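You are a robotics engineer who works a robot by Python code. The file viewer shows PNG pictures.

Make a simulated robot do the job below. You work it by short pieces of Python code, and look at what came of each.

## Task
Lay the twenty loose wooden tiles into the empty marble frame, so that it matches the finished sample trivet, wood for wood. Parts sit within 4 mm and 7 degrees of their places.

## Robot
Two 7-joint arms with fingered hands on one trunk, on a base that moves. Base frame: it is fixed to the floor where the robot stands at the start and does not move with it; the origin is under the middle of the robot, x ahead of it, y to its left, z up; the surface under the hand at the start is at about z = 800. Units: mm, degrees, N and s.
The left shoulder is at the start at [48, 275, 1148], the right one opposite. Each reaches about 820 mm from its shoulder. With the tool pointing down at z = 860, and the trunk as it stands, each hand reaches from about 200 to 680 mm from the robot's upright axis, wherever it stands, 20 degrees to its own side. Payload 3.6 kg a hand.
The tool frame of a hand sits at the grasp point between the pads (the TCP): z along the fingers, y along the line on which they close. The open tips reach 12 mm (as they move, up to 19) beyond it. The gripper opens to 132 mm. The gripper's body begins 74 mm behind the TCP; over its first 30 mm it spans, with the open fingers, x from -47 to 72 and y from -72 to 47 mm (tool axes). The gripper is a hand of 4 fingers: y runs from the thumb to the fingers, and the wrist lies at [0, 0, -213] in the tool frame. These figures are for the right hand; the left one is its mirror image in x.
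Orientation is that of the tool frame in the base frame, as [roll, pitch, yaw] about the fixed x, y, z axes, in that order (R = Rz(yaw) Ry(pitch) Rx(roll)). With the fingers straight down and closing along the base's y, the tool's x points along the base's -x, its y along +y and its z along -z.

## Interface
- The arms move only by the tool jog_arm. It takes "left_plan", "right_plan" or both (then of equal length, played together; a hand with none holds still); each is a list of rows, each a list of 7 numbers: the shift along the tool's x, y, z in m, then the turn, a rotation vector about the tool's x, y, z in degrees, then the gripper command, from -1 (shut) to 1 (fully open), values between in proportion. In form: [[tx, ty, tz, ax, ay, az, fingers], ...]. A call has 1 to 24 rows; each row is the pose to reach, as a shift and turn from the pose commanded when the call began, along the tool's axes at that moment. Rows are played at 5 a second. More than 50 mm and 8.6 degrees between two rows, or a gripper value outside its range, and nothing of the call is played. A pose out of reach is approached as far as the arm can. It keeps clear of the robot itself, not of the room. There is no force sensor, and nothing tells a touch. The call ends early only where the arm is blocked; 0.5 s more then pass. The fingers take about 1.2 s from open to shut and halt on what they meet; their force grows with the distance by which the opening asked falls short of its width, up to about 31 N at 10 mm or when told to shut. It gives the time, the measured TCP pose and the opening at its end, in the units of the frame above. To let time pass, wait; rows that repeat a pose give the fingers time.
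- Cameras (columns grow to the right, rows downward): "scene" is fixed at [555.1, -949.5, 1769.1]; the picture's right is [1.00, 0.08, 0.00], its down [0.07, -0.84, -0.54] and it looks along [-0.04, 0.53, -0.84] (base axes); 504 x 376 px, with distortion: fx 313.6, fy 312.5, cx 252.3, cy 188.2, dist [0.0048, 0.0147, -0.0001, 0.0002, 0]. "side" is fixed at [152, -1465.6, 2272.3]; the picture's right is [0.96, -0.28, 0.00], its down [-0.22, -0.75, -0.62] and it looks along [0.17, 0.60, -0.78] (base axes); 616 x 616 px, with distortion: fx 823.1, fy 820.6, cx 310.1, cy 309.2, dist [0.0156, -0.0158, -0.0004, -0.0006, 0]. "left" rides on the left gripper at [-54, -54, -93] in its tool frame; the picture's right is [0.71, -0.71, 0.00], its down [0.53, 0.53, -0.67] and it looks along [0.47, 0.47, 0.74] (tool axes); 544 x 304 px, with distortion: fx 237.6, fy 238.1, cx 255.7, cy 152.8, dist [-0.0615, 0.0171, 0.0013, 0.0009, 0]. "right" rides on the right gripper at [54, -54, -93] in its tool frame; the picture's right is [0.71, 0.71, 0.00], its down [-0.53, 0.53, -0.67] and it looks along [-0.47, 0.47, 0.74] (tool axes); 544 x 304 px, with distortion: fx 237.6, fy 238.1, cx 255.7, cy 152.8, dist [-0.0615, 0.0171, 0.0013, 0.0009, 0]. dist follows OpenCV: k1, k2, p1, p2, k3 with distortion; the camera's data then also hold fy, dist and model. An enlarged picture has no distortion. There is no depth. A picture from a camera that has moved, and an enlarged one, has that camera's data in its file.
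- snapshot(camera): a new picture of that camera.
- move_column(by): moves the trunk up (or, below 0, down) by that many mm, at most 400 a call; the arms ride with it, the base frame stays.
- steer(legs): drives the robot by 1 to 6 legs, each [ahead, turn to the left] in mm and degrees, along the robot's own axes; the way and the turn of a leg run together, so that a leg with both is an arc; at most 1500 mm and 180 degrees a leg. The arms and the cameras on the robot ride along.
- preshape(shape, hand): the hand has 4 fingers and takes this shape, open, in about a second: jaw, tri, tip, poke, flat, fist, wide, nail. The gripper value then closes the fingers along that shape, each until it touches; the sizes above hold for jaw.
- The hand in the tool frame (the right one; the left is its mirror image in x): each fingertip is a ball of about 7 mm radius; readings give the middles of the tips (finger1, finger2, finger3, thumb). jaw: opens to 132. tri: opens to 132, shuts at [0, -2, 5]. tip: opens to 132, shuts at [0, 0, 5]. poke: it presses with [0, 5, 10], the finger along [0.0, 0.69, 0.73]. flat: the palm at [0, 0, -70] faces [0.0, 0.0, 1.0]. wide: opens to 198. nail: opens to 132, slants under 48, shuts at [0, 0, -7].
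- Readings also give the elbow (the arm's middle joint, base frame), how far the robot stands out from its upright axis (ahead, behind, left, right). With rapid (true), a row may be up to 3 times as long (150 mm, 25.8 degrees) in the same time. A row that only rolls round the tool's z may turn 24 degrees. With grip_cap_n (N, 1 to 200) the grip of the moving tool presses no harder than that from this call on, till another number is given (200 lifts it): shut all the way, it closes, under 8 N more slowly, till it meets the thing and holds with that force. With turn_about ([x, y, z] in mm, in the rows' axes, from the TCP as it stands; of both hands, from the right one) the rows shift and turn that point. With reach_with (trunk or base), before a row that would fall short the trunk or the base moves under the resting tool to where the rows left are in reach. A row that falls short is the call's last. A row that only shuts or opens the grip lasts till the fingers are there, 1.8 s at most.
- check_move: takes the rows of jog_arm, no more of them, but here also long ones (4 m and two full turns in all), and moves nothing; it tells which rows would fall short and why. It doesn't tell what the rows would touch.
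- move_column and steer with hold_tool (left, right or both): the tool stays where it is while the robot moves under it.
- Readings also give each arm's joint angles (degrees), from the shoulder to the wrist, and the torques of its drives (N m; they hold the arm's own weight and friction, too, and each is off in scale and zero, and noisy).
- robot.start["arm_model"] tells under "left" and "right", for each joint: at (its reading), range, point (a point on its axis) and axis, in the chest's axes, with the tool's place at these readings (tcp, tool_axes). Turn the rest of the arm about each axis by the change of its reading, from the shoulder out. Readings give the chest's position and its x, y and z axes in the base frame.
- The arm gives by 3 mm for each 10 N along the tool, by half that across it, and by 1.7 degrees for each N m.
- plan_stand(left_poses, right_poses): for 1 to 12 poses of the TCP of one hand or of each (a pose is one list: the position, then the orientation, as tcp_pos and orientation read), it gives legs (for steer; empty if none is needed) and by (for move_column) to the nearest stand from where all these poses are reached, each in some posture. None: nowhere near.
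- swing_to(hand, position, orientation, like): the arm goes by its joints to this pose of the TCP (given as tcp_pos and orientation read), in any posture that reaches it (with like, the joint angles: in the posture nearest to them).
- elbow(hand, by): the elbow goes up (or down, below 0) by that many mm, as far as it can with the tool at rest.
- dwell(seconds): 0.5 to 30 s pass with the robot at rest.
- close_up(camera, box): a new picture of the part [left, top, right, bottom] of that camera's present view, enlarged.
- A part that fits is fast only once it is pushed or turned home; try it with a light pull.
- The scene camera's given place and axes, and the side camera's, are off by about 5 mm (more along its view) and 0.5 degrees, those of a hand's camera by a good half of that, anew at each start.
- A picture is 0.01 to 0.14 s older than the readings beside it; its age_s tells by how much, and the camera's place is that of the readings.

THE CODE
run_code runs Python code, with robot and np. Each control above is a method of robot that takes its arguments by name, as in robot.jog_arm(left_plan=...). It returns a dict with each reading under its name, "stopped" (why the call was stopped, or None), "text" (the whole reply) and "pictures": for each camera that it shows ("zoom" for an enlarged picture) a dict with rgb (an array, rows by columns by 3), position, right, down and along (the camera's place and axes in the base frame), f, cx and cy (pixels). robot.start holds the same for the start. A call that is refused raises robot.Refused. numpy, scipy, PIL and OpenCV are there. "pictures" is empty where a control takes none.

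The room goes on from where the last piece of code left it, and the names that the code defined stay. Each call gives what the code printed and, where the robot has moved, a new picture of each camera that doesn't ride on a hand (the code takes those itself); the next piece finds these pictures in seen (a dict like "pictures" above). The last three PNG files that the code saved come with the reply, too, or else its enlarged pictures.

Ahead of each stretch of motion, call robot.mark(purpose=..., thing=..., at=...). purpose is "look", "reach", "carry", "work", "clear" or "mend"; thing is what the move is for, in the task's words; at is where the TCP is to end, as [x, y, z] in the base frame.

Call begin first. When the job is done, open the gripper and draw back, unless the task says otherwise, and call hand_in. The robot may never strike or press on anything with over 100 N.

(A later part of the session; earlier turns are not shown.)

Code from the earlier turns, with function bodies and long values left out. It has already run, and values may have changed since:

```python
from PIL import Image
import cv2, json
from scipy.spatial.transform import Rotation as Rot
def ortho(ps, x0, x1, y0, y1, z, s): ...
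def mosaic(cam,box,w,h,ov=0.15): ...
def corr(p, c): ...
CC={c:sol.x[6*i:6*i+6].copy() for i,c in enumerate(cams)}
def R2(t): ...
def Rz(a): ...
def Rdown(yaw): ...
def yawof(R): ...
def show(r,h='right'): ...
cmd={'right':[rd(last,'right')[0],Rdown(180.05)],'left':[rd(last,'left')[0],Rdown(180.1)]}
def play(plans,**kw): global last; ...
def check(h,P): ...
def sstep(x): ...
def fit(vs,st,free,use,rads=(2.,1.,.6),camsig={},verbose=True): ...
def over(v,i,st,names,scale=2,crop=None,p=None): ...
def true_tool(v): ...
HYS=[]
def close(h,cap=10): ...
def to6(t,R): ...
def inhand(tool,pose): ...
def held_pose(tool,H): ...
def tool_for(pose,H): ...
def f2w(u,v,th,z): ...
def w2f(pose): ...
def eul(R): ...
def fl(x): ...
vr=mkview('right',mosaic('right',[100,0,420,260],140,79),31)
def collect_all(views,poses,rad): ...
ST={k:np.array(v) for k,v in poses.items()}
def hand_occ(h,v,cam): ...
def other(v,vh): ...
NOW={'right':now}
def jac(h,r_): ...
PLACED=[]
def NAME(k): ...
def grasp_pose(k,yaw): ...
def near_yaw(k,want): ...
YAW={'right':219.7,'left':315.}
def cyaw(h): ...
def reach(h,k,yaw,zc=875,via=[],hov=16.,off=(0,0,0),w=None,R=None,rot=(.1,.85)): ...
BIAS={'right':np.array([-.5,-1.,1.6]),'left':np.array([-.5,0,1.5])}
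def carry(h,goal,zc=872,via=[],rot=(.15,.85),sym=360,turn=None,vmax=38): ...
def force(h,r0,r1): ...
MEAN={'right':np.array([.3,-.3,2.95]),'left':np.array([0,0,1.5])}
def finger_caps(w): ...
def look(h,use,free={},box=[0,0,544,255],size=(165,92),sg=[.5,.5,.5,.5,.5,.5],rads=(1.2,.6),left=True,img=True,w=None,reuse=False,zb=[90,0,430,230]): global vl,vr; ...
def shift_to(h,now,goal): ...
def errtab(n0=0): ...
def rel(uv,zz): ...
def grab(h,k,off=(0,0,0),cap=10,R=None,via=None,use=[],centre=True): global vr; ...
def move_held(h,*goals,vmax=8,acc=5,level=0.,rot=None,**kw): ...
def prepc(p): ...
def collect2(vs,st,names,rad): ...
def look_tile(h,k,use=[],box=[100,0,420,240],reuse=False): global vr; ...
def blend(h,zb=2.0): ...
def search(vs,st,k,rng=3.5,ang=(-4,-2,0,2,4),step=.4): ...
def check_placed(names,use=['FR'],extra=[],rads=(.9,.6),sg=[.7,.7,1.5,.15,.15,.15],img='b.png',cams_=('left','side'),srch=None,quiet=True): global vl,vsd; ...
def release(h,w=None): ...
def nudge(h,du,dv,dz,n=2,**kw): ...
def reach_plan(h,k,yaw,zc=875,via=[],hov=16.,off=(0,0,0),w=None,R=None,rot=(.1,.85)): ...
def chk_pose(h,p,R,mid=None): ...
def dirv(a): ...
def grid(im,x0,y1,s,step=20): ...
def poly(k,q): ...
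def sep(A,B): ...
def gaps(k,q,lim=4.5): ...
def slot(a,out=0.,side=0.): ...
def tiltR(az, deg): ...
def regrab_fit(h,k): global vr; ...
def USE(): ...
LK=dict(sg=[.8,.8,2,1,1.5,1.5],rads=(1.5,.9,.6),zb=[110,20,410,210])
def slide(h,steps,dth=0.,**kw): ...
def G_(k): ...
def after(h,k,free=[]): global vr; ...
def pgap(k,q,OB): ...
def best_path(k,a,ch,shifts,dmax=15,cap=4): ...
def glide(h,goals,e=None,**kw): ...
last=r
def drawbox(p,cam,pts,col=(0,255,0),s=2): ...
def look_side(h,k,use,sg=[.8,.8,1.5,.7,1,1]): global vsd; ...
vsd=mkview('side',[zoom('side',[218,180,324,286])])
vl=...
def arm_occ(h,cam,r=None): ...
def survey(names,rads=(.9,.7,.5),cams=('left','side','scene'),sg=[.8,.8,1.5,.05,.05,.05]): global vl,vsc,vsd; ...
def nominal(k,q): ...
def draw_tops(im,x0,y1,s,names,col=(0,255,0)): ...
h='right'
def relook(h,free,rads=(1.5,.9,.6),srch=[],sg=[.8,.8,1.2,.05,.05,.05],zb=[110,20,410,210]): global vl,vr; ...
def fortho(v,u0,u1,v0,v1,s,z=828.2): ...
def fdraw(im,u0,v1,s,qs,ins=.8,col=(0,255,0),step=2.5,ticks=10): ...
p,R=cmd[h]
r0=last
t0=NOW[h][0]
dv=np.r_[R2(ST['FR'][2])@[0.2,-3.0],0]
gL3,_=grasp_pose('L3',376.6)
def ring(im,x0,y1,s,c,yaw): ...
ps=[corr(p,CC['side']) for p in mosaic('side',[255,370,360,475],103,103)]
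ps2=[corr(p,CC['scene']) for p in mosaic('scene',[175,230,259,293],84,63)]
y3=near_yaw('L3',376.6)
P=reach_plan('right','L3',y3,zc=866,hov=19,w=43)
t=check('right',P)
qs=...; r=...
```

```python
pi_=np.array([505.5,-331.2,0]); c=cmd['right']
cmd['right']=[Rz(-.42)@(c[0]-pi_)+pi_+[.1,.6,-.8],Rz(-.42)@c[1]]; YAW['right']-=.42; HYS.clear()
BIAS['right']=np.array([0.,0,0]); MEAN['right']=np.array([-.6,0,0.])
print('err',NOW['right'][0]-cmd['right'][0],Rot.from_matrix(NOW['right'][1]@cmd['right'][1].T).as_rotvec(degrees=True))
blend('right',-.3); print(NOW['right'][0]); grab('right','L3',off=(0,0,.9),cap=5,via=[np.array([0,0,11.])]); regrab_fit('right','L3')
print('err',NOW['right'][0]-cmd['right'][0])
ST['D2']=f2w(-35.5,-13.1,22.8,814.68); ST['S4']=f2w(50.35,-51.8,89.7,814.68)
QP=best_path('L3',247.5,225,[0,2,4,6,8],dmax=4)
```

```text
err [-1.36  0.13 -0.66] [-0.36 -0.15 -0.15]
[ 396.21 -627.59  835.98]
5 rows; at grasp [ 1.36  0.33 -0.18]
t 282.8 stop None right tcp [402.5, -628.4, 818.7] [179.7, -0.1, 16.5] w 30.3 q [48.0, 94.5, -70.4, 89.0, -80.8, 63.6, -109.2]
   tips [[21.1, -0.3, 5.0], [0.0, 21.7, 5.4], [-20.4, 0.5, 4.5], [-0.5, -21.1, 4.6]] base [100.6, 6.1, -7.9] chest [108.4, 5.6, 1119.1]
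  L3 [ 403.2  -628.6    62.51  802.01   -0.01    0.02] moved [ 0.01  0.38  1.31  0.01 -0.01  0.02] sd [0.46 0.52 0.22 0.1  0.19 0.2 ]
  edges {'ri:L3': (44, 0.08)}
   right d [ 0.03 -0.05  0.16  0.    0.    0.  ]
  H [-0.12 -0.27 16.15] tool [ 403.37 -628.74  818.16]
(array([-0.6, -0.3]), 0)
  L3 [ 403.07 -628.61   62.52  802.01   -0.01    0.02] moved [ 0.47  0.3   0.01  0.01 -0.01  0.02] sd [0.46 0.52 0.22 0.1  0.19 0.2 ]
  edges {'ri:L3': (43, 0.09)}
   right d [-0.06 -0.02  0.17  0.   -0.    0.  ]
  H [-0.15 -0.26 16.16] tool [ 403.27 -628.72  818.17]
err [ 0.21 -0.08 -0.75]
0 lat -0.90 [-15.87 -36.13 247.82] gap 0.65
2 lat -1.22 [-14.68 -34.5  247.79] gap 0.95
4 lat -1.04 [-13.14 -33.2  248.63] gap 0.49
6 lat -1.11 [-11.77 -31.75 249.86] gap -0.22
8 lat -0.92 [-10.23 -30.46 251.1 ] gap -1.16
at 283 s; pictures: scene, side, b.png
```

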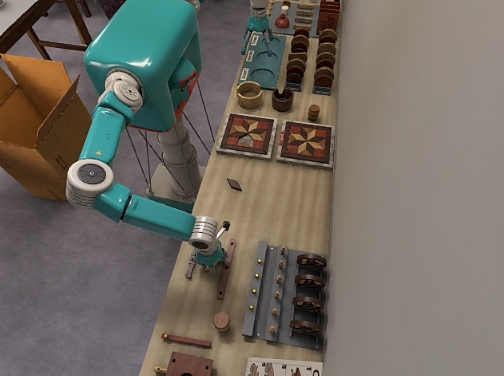

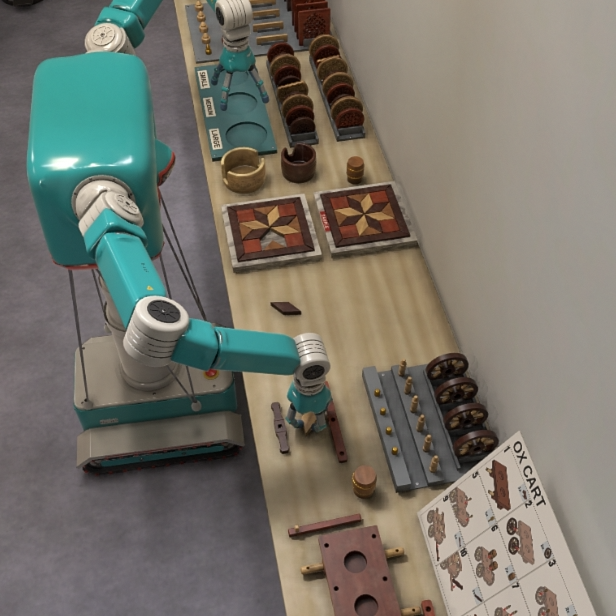

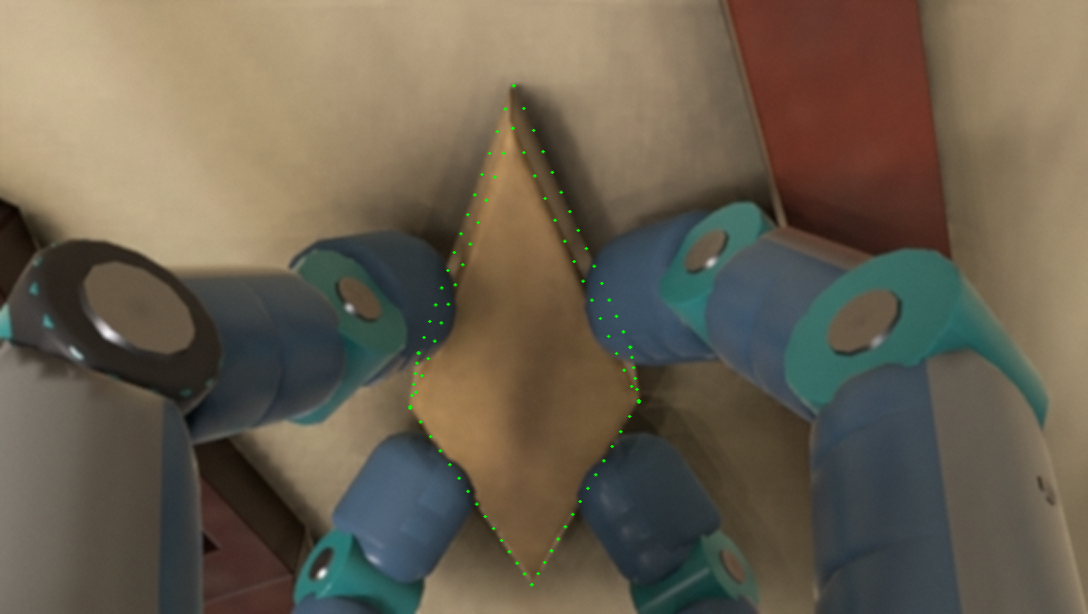

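```python
MEAN['right']=np.array([0,0,0.])
r=carry('right',(-14.9,-34.8,247.7,830.6),zc=866,sym=180,rot=(.2,.9))
look('right',USE(),**LK); G_('L3')
```

```text
22 rows, yaw 376.3932839834279
t 287.7 stop None right tcp [443.1, -125.9, 844.0] [179.7, -0.1, 16.5] w 30.1 q [73.5, 36.3, -73.0, 115.0, -102.8, 89.9, -22.0]
   tips [[21.1, -0.3, 5.0], [0.0, 21.7, 5.4], [-20.4, 0.5, 4.5], [-0.5, -21.1, 4.6]] base [100.6, 6.1, -7.9] chest [107.7, 4.9, 1116.5]
  L3 [ 443.22 -125.35   62.78  827.43   -0.95    0.37] moved [ 0.24  0.14  0.05  0.04 -0.99  0.45] sd [0.11 0.26 0.14 0.19 0.36 0.51]
  edges {'ri:L3': (44, 0.04), 'ri:FR': (60, 0.03), 'ri:B2': (33, 0.16), 'ri:B1': (16, 0.06), 'ri:B4': (24, 0.07), 'ri:S1': (20, 0.15), 'ri:S4': (33, 0.12), 'ri:S3': (25, 0.46), 'ri:T1': (9, 0.26), 'ri:T4': (3, 0.02), 'ri:T2': (7, 0.11), 'ri:L2': (11, 0.26), 'ri:D3': (21, 0.1), 'ri:L4': (57, 0.11), 'ri:D4': (19, 0.19), 'ri:L1': (45, 0.17), 'ri:D2': (15, 0.2), 'le:L3': (35, 0.12), 'le:FR': (234, 0.06), 'le:B2': (63, 0.04), 'le:B3': (73, 0.02), 'le:B1': (65, 0.03), 'le:B4': (46, 0.1), 'le:S1': (34, 0.07), 'le:S4': (32, 0.21), 'le:S2': (31, 0.1), 'le:S3': (28, 0.08), 'le:T1': (26, 0.2), 'le:T4': (13, 0.13), 'le:T3': (30, 0.06), 'le:T2': (3, 0.17), 'le:L2': (32, 0.08), 'le:D3': (36, 0.11), 'le:L4': (33, 0.03), 'le:D4': (33, 0.15), 'le:L1': (44, 0.07), 'le:D2': (47, 0.13)}
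   right d [ 0.16  0.44  0.17  0.01  0.07 -0.09]
  tool [ 443.21 -125.57  843.59] [179.69  -0.08  16.61] err [-0.09 -0.2  -3.17] [ 0.03 -0.05  0.21]
  HELD L3 in frame [-14.79 -34.9   68.   827.43  -0.95   0.37] H [ 0.05 -0.29 16.16]
  gaps {'B4': 2.32, 'S1': 1.72, 'T2': 0.76, 'L2': 2.47, 'D3': 4.21, 'L4': 1.79, 'D4': 1.41, 'L1': 1.59, 'D2': 1.04}
at 288 s; pictures: scene, side, a.png
```

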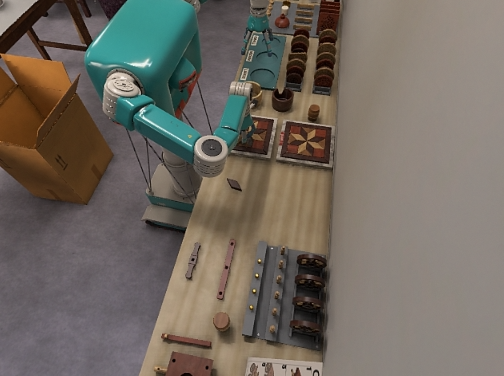

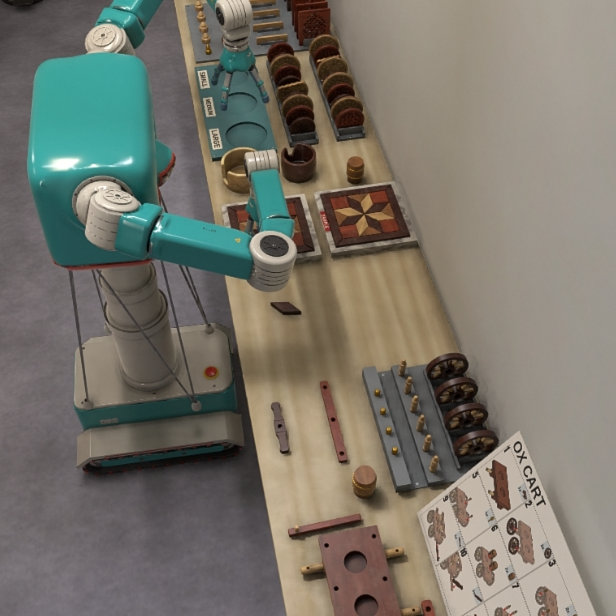

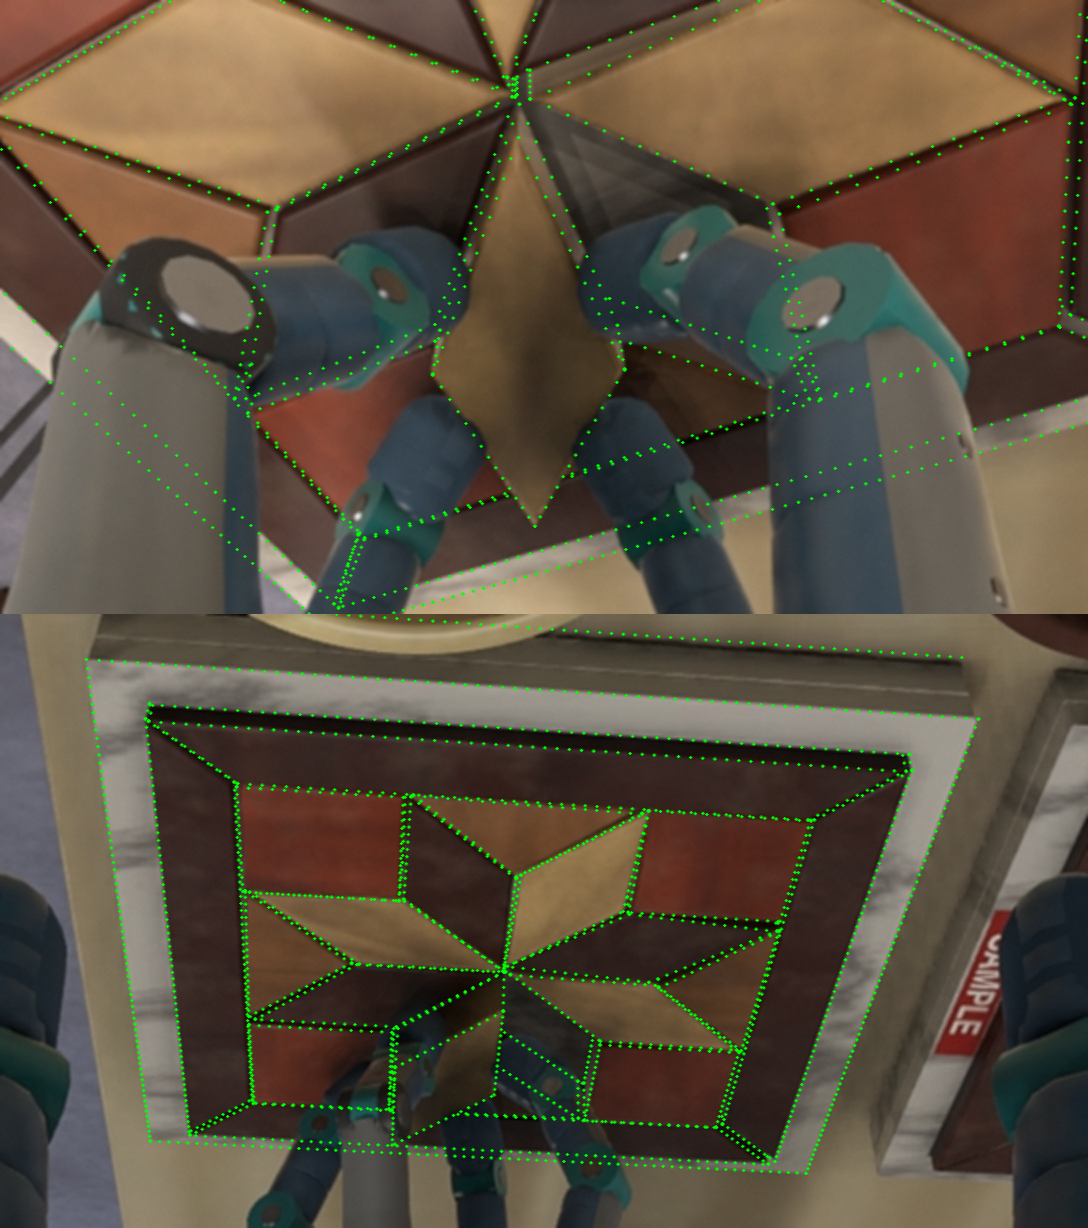

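```python
r0=last
slide('right',[(-0.1,0,-1.3),(-0.4,-0.3,-2.5),(-0.9,-0.8,-3.2),(-1.3,-1.2,-3.5)],dth=-.4,grip_cap_n=4)
print(force('right',r0,last),last['right_fingertips'],last['chest position'])
look('right',USE(),**LK); G_('L3')
```

```text
[-1.13 -0.06 -1.15] [[21.1, -0.3, 5.0], [0.0, 21.7, 5.4], [-20.4, 0.5, 4.5], [-0.5, -21.1, 4.6]] [107.8, 4.9, 1116.5]
  L3 [ 441.11 -126.32   62.18  824.75   -1.6     0.  ] moved [ 0.33  0.14 -0.08  0.23 -0.1  -0.34] sd [0.12 0.26 0.14 0.2  0.38 0.53]
  edges {'ri:L3': (45, 0.02), 'ri:FR': (59, 0.06), 'ri:B2': (32, 0.16), 'ri:B1': (14, 0.03), 'ri:B4': (29, 0.06), 'ri:S1': (23, 0.13), 'ri:S4': (34, 0.13), 'ri:S3': (23, 0.38), 'ri:T1': (9, 0.16), 'ri:T4': (3, 0.01), 'ri:T2': (8, 0.12), 'ri:L2': (10, 0.21), 'ri:D3': (21, 0.05), 'ri:L4': (57, 0.11), 'ri:D4': (19, 0.14), 'ri:L1': (44, 0.22), 'ri:D2': (26, 0.18), 'le:L3': (27, 0.07), 'le:FR': (234, 0.07), 'le:B2': (63, 0.04), 'le:B3': (73, 0.02), 'le:B1': (65, 0.04), 'le:B4': (44, 0.1), 'le:S1': (31, 0.12), 'le:S4': (34, 0.17), 'le:S2': (31, 0.1), 'le:S3': (19, 0.1), 'le:T1': (26, 0.22), 'le:T4': (13, 0.12), 'le:T3': (30, 0.07), 'le:T2': (4, 0.15), 'le:L2': (32, 0.08), 'le:D3': (36, 0.13), 'le:L4': (33, 0.03), 'le:D4': (33, 0.18), 'le:L1': (44, 0.08), 'le:D2': (49, 0.27)}
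   right d [ 0.07  0.98  0.66  0.03  0.04 -0.02]
  tool [ 440.8  -126.39  840.75] [179.15   0.08  16.02] err [-1.1   0.05 -2.52] [-0.53 -0.05  0.03]
  HELD L3 in frame [-16.8  -36.05  67.4  824.75  -1.6    0.  ] H [ 0.34 -0.23 16.  ]
  gaps {'B4': 1.3, 'S1': -0.54, 'T2': 1.32, 'L2': 2.3, 'L4': 3.61, 'D4': 2.94, 'L1': 2.89, 'D2': 0.51}
at 289 s; pictures: scene, side, a.png
```

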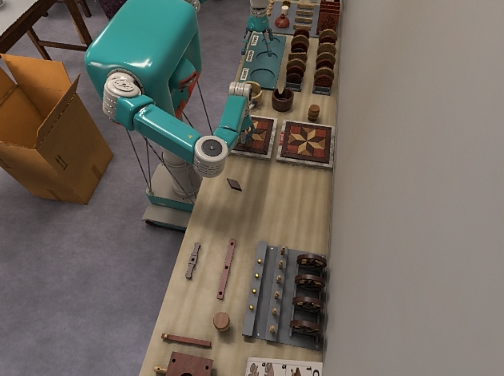

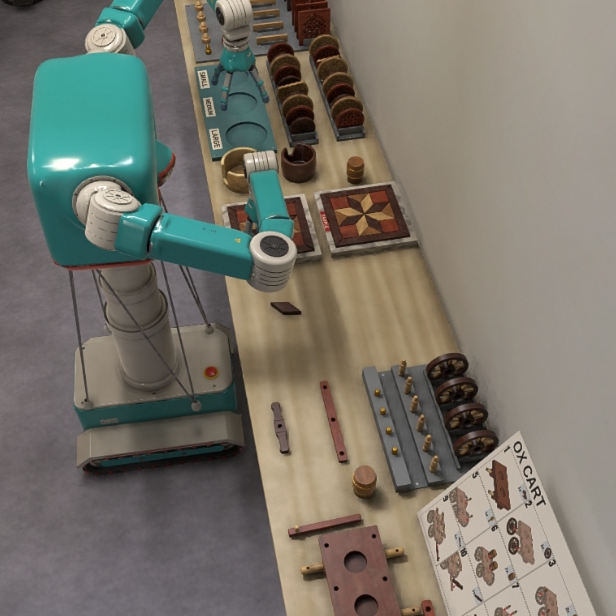

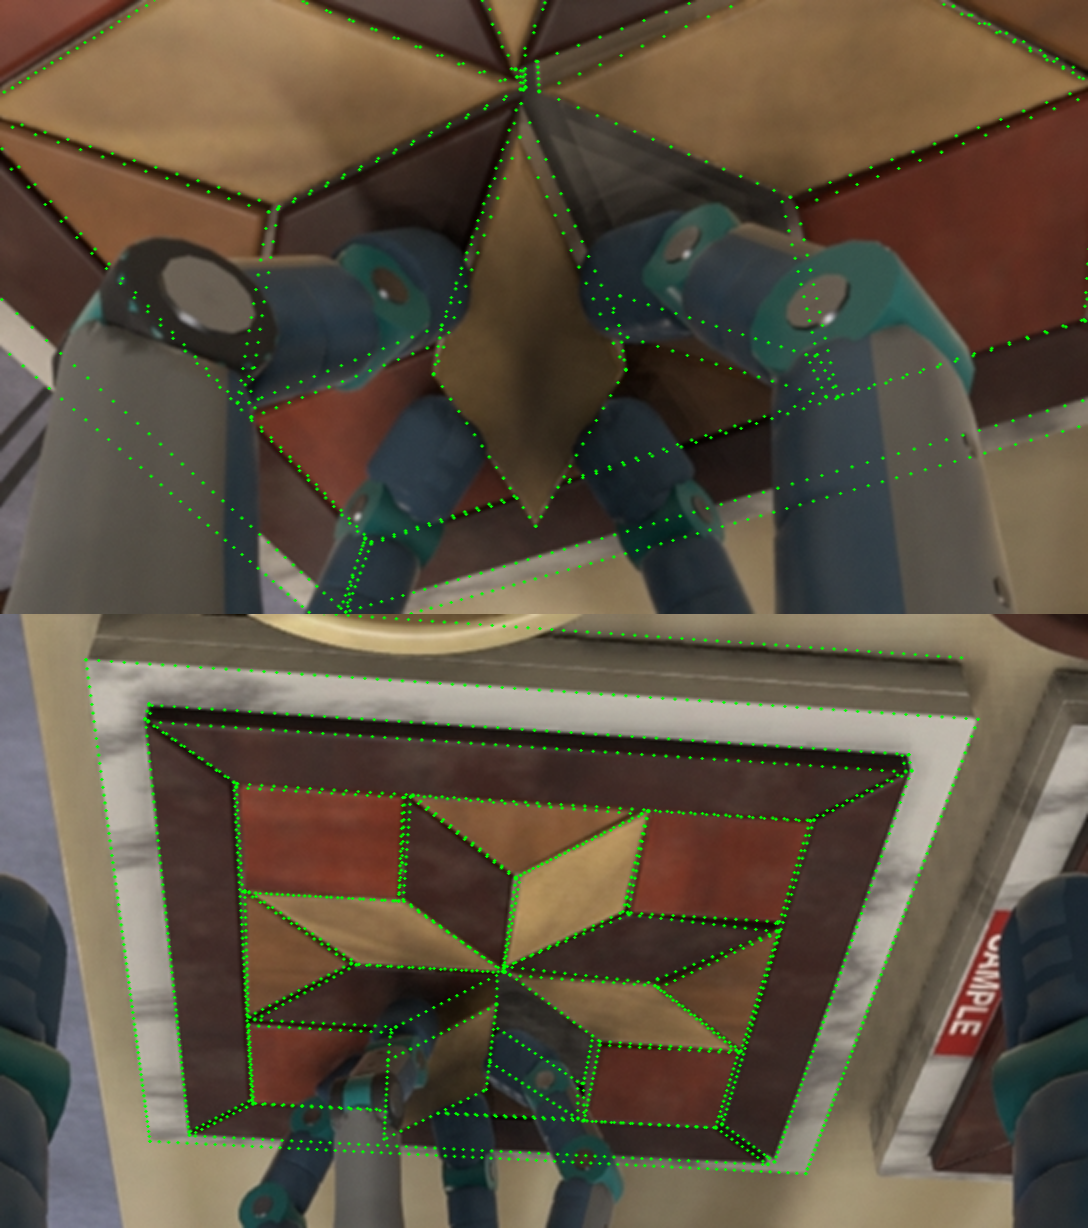

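```python
release('right',35)
relook('right',['L3'],rads=(1.2,.8,.6))
qs={k:w2f(ST[k]) for k in PLACED}
Image.fromarray(np.hstack([fdraw(fortho(v,-45,40,-80,15,7),-45,15,7,qs) for v in(vr,vl)])).save('b.png')
```

```text
t 289.9 w 34.3 [[23.2, -0.4, 4.8], [0.0, 22.3, 4.8], [-23.3, -0.3, 6.3], [-0.1, -24.1, 4.6]]
  tool [ 440.32 -126.42  840.67] [179.17   0.14  16.03] err [-1.58  0.02 -2.6 ]
   L3 [-16.58 -35.65  67.32 814.66   0.    -0.  ]
  gaps {'B4': 1.72, 'S1': -0.36, 'T2': 1.44, 'L2': 2.21, 'L4': 3.16, 'D4': 2.49, 'L1': 2.51, 'D2': 0.39}
at 290 s; pictures: scene, side, c.png, a.png, b.png
```

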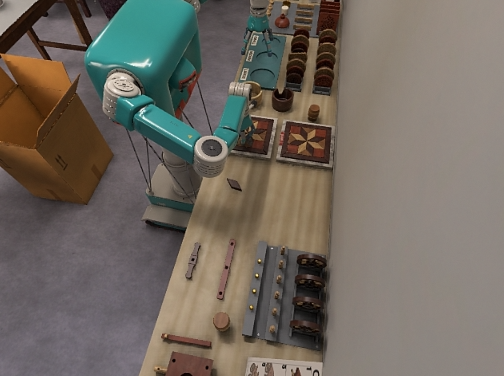

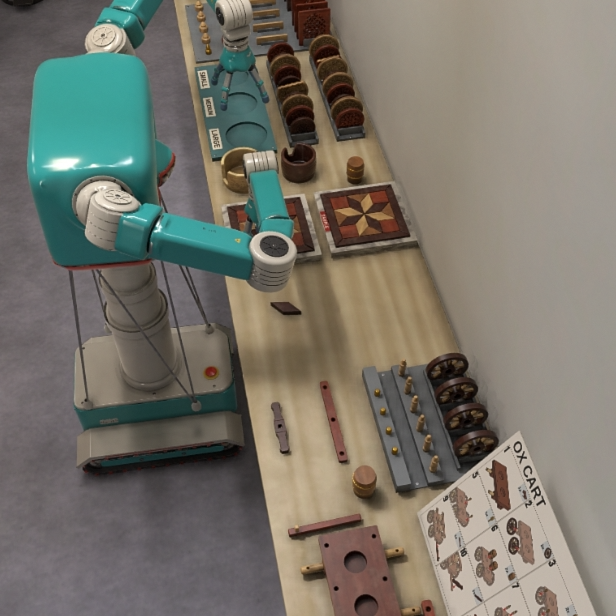

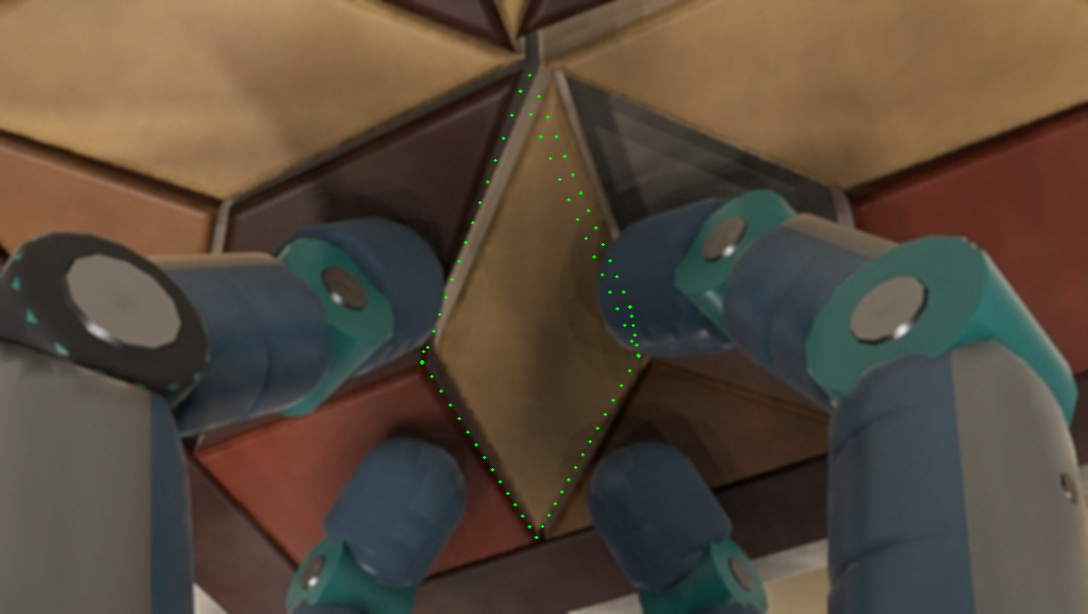

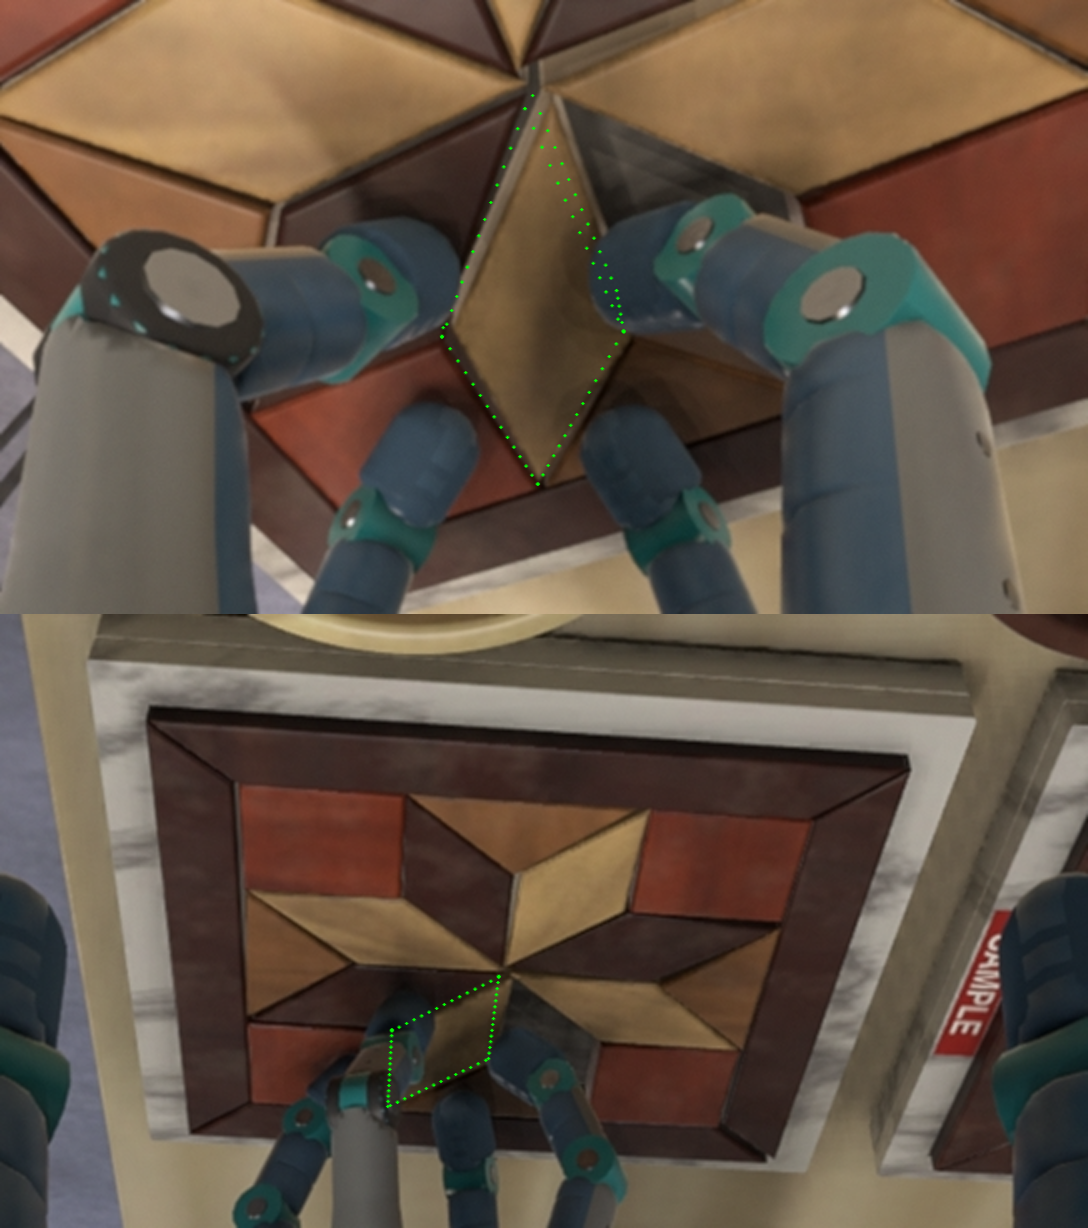

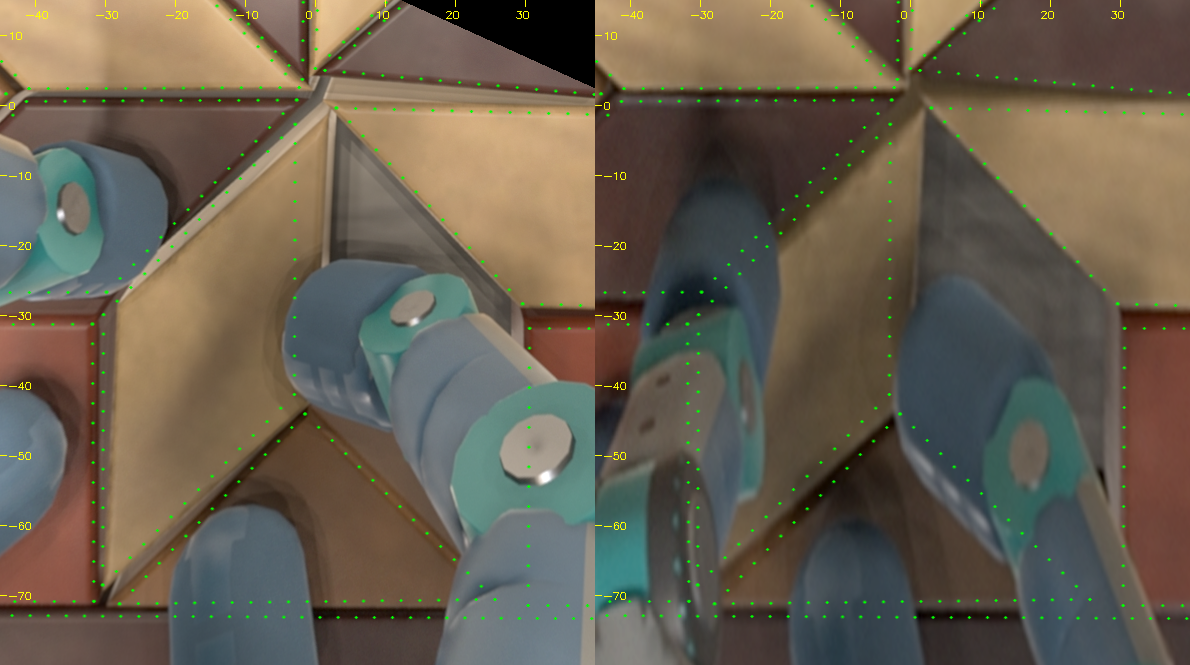

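```python
h='right'; ST['L3']=f2w(-13.6,-34.6,65.2,814.68)
def tip_rows(h,spec,finger=(1,0),e=None):
    """spec rows: u,v,z of one fingertip's middle, tilt toward that finger, opening"""
    t,Rn=NOW[h]; p,Rc=cmd[h]; e=t-p if e is None else np.array(e,float); f=np.r_[finger,0.]
    R0=Rdown(yawof(Rc)); az=np.degrees(np.arctan2(*(R0@f)[[1,0]])); P=[]
    for u,v,z,tl,w in spec:
        R=tiltR(az,tl)@R0; b=np.r_[f2w(u,v,0,z)[:2],z]; P.append((b-R@(f*(w/2+6.6)+[0,0,5])-e,R,w))
    return P
spec=[(8.5,-26.8,837.2,3,42),(12,-26.8,836.2,8.5,50),(12.5,-27,833,14,50),(11.5,-27,830.4,14,50),(8.5,-27,830.1,14,50),(5.9,-27,830.1,14,50),(4.4,-27,830.1,14,50),(3.8,-27,830.1,14,50)]
P=tip_rows(h,spec,e=(-.8,0,-2.3))
for p,R,w in P: print(p+[-.8,0,-2.3],eul(R),w)
print(check(h,P))
robot.mark(purpose='mend',thing=NAME('L3')+', pushed back to its place to free the last slot',at=fl(P[-1][0]+[-.8,0,-2.3]))
r0=last; r=play({h:P},grip_cap_n=5); show(r); print(force(h,r0,last))
ST['L3']=f2w(-16.2,-35.5,67.5,814.68)
relook(h,[])
t,Rn=NOW[h]; tip=t+Rn@last['right_fingertips'][0]; print('tip',w2f(np.r_[tip[:2],0,tip[2],0,0]))
qs={k:w2f(ST[k]) for k in PLACED}
Image.fromarray(np.hstack([fdraw(fortho(v,-45,40,-80,15,7),-45,15,7,qs) for v in(vr,vl)])).save('b.png')
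```

```text
[ 440.9  -126.92  843.64] [180.     3.    15.99] 42
[ 441.3  -128.13  845.82] [180.     8.5   15.99] 50
[ 442.8  -128.08  845.5 ] [180.    14.    15.99] 50
[ 441.8  -127.99  842.9 ] [180.    14.    15.99] 50
[ 438.82 -127.72  842.6 ] [180.    14.    15.99] 50
[ 436.23 -127.48  842.6 ] [180.    14.    15.99] 50
[ 434.73 -127.34  842.6 ] [180.    14.    15.99] 50
[ 434.14 -127.29  842.6 ] [180.    14.    15.99] 50
every row is in reach
right fingertips at the last pose, as now bent (base frame): [[454.0, -122.0, 833.0], [439.0, -150.0, 839.0], [411.0, -134.0, 843.0], [426.0, -105.0, 839.0]]
t 291.8 stop None right tcp [434.6, -127.7, 842.6] [179.8, 14.0, 16.1] w 50.5 q [74.5, 32.4, -72.7, 104.3, -90.4, 95.4, -27.9]
   tips [[32.3, -0.4, 5.2], [0.4, 32.2, 5.0], [-30.5, 0.1, 5.9], [0.8, -30.8, 5.2]] base [100.6, 6.1, -7.9] chest [107.7, 4.9, 1116.5]
[-0.3  -0.14  1.15]
  tool [ 434.33 -127.37  842.85] [179.95  14.    16.05] err [-0.6  -0.08 -2.05]
tip [  4.44 -26.44   5.21 829.99   0.     0.  ]
at 292 s; pictures: scene, side, a.png, b.png
```

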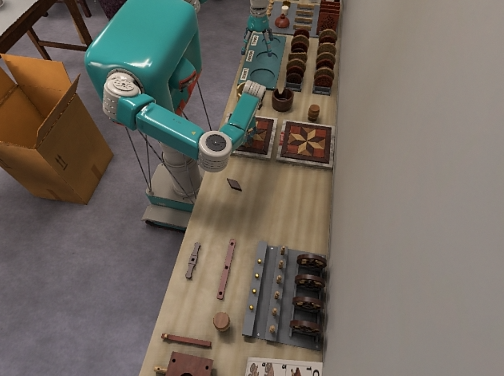

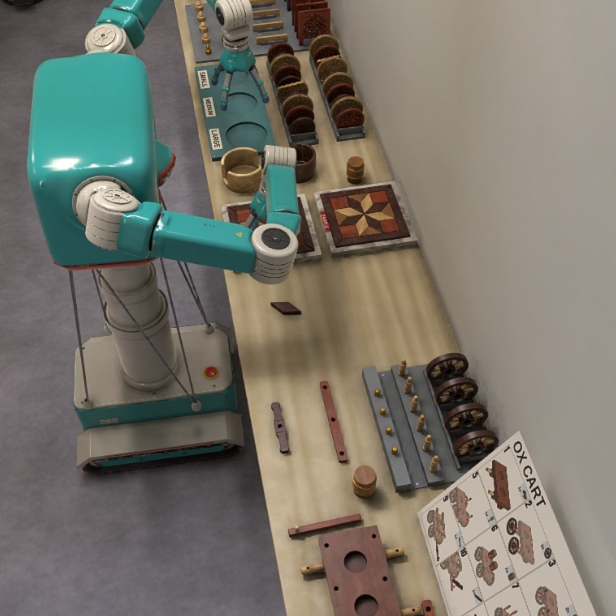

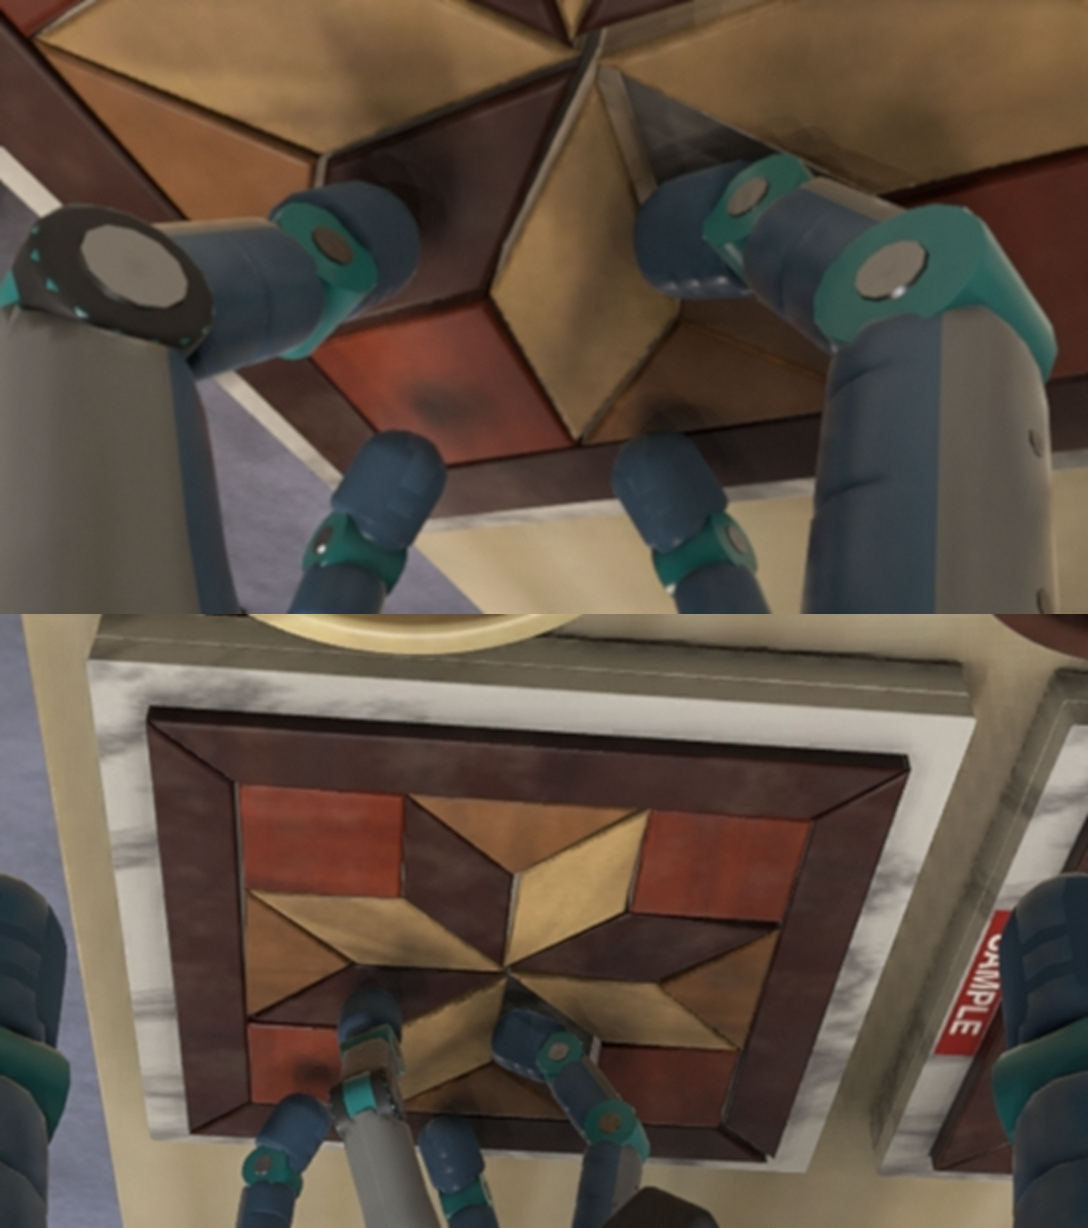

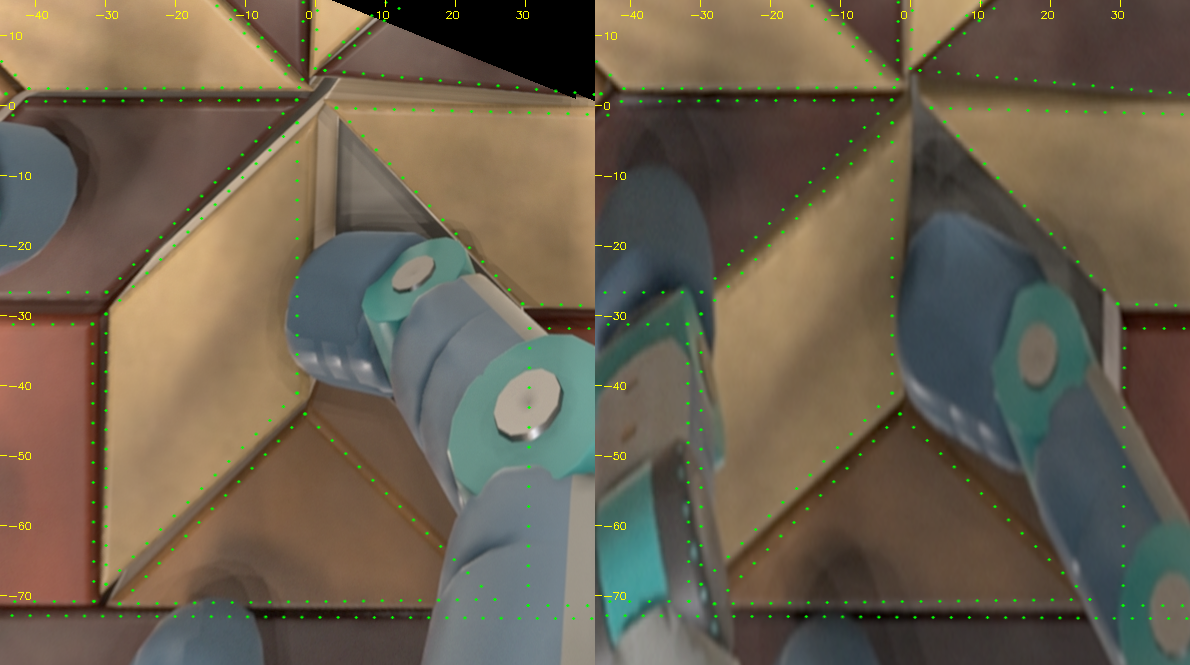

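```python
r0=last
nudge('right',-1.9,0.2,-0.3,n=2); print(force(h,r0,last))
relook(h,[])
t,Rn=NOW[h]; tip=t+Rn@last['right_fingertips'][0]; print('tip',w2f(np.r_[tip[:2],0,tip[2],0,0]))
Image.fromarray(np.hstack([fdraw(fortho(v,-45,40,-80,15,7),-45,15,7,qs) for v in(vr,vl)])).save('a.png')
```

```text
[-0.36 -0.07  0.04]
  tool [ 432.22 -126.78  843.17] [179.98  14.05  16.  ] err [-0.85  0.14 -1.43]
tip [  2.27 -26.07   5.21 830.28   0.     0.  ]
at 292 s; pictures: scene, side, a.png
```

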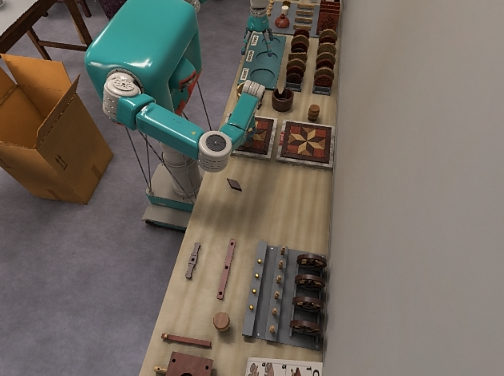

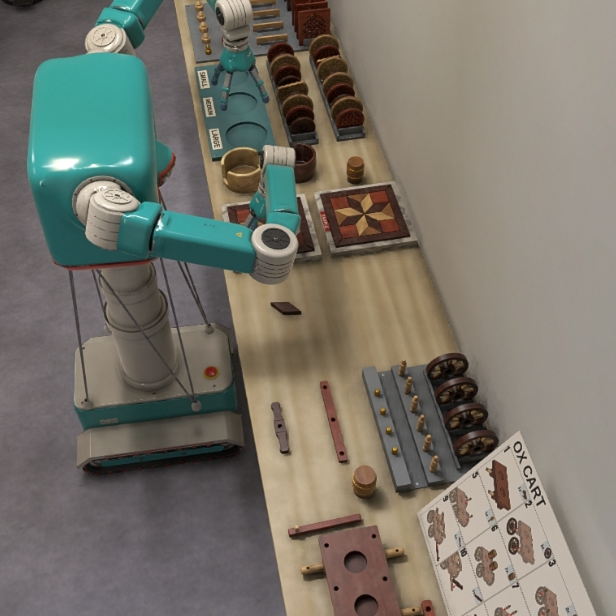

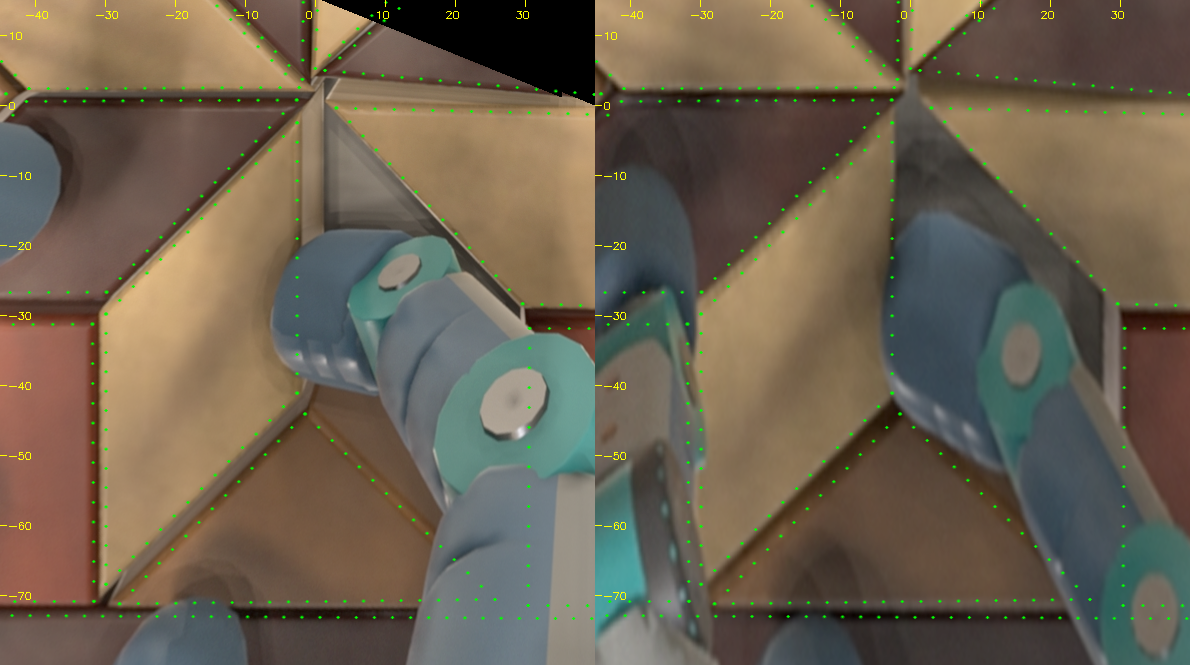

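```python
ST['L3']=f2w(-16.5,-35.1,67.5,814.68)
y5=near_yaw('D1',277.8); BIAS['right']=np.array([-.6,0,-1.5]); MEAN['right']=np.array([-.6,0,-1.5])
P=reach_plan('right','D1',y5,zc=868,hov=19,rot=(.14,.95)); t=check('right',P); print(y5,len(P),t)
if t.startswith('every'):
    r=reach('right','D1',y5,zc=868,hov=19,rot=(.14,.95))
    look_tile('right','D1',use=[])
    vs=survey(['T2','L4','L3','S4'],rads=(.7,.5))
    qs={k:w2f(ST[k]) for k in PLACED}
    Image.fromarray(np.hstack([fdraw(fortho(v,-35,45,-80,15,7.5),-35,15,7.5,qs) for v in(vl,vsd)])).save('b.png')
    QP=best_path('D1',292.5,270,[-1,0,1,2,3],dmax=4)
```

```text
277.81619850522367 17 every row is in reach
right fingertips at the last pose, as now bent (base frame): [[438.0, -363.0, 833.0], [402.0, -336.0, 833.0], [430.0, -301.0, 831.0], [465.0, -327.0, 833.0]]
17 rows
t 296.2 stop None right tcp [434.1, -333.4, 836.0] [-180.0, -0.1, -81.9] w 44.3 q [57.5, 70.5, -64.5, 122.3, -101.3, 82.3, 48.1]
   tips [[28.7, 0.1, 4.3], [0.8, 29.2, 5.5], [-29.0, 0.2, 4.5], [-0.4, -30.5, 6.1]] base [100.6, 6.1, -7.9] chest [107.9, 5.6, 1121.2]
  D1 [ 435.79 -331.02  -37.24] moved [ 1.33  0.16 -0.06] sd [0.41 0.4  0.19]
  edges {'ri:D1': (58, 0.04)}
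   right d [ 0.52  0.28  0.5  -0.02  0.04  0.01]
  tool [ 436.45 -332.32  837.88] [-179.98   -0.23  -81.91] err [ 1.39 -1.14 -0.22]
left [ 1.86  0.35 -0.21 -0.03  0.1   0.05]
side [-0.03  0.06 -0.1   0.   -0.   -0.  ]
scene [ 0.02  0.07 -0.28  0.    0.   -0.  ]
   T2 [ -0.7  -62.63  -0.13] off 1.2 mm -0.1 deg {'B4': 0.07, 'S1': 1.3, 'S4': 2.08, 'L3': 1.78}
   L4 [ 35.6  -14.87 -24.  ] off 0.2 mm -1.5 deg {'B2': 2.54, 'S4': 0.92, 'T1': 0.09, 'D3': 1.22, 'D4': 2.15, 'L1': 1.22, 'D2': 2.01}
   L3 [-16.59 -36.09  67.76] off 1.8 mm 0.3 deg {'B4': 1.17, 'S1': -0.1, 'T2': 1.78, 'L2': 2.25, 'D4': 2.91, 'L1': 2.84, 'D2': 0.71}
   S4 [ 50.58 -51.86  90.34] off 1.2 mm 0.3 deg {'B2': 1.34, 'B4': -0.05, 'T1': 0.72, 'T2': 2.08, 'L4': 0.92}
-1 lat -0.63 [ 14.6  -37.77 293.86] gap 0.22
0 lat -0.75 [ 14.48 -36.77 292.85] gap 0.95
1 lat -1.48 [ 13.75 -35.77 292.38] gap 1.19
2 lat -1.82 [ 13.42 -34.77 291.08] gap 0.88
3 lat -1.96 [ 13.27 -33.77 291.25] gap 0.28
at 296 s; pictures: scene, side, a.png, b.png
```

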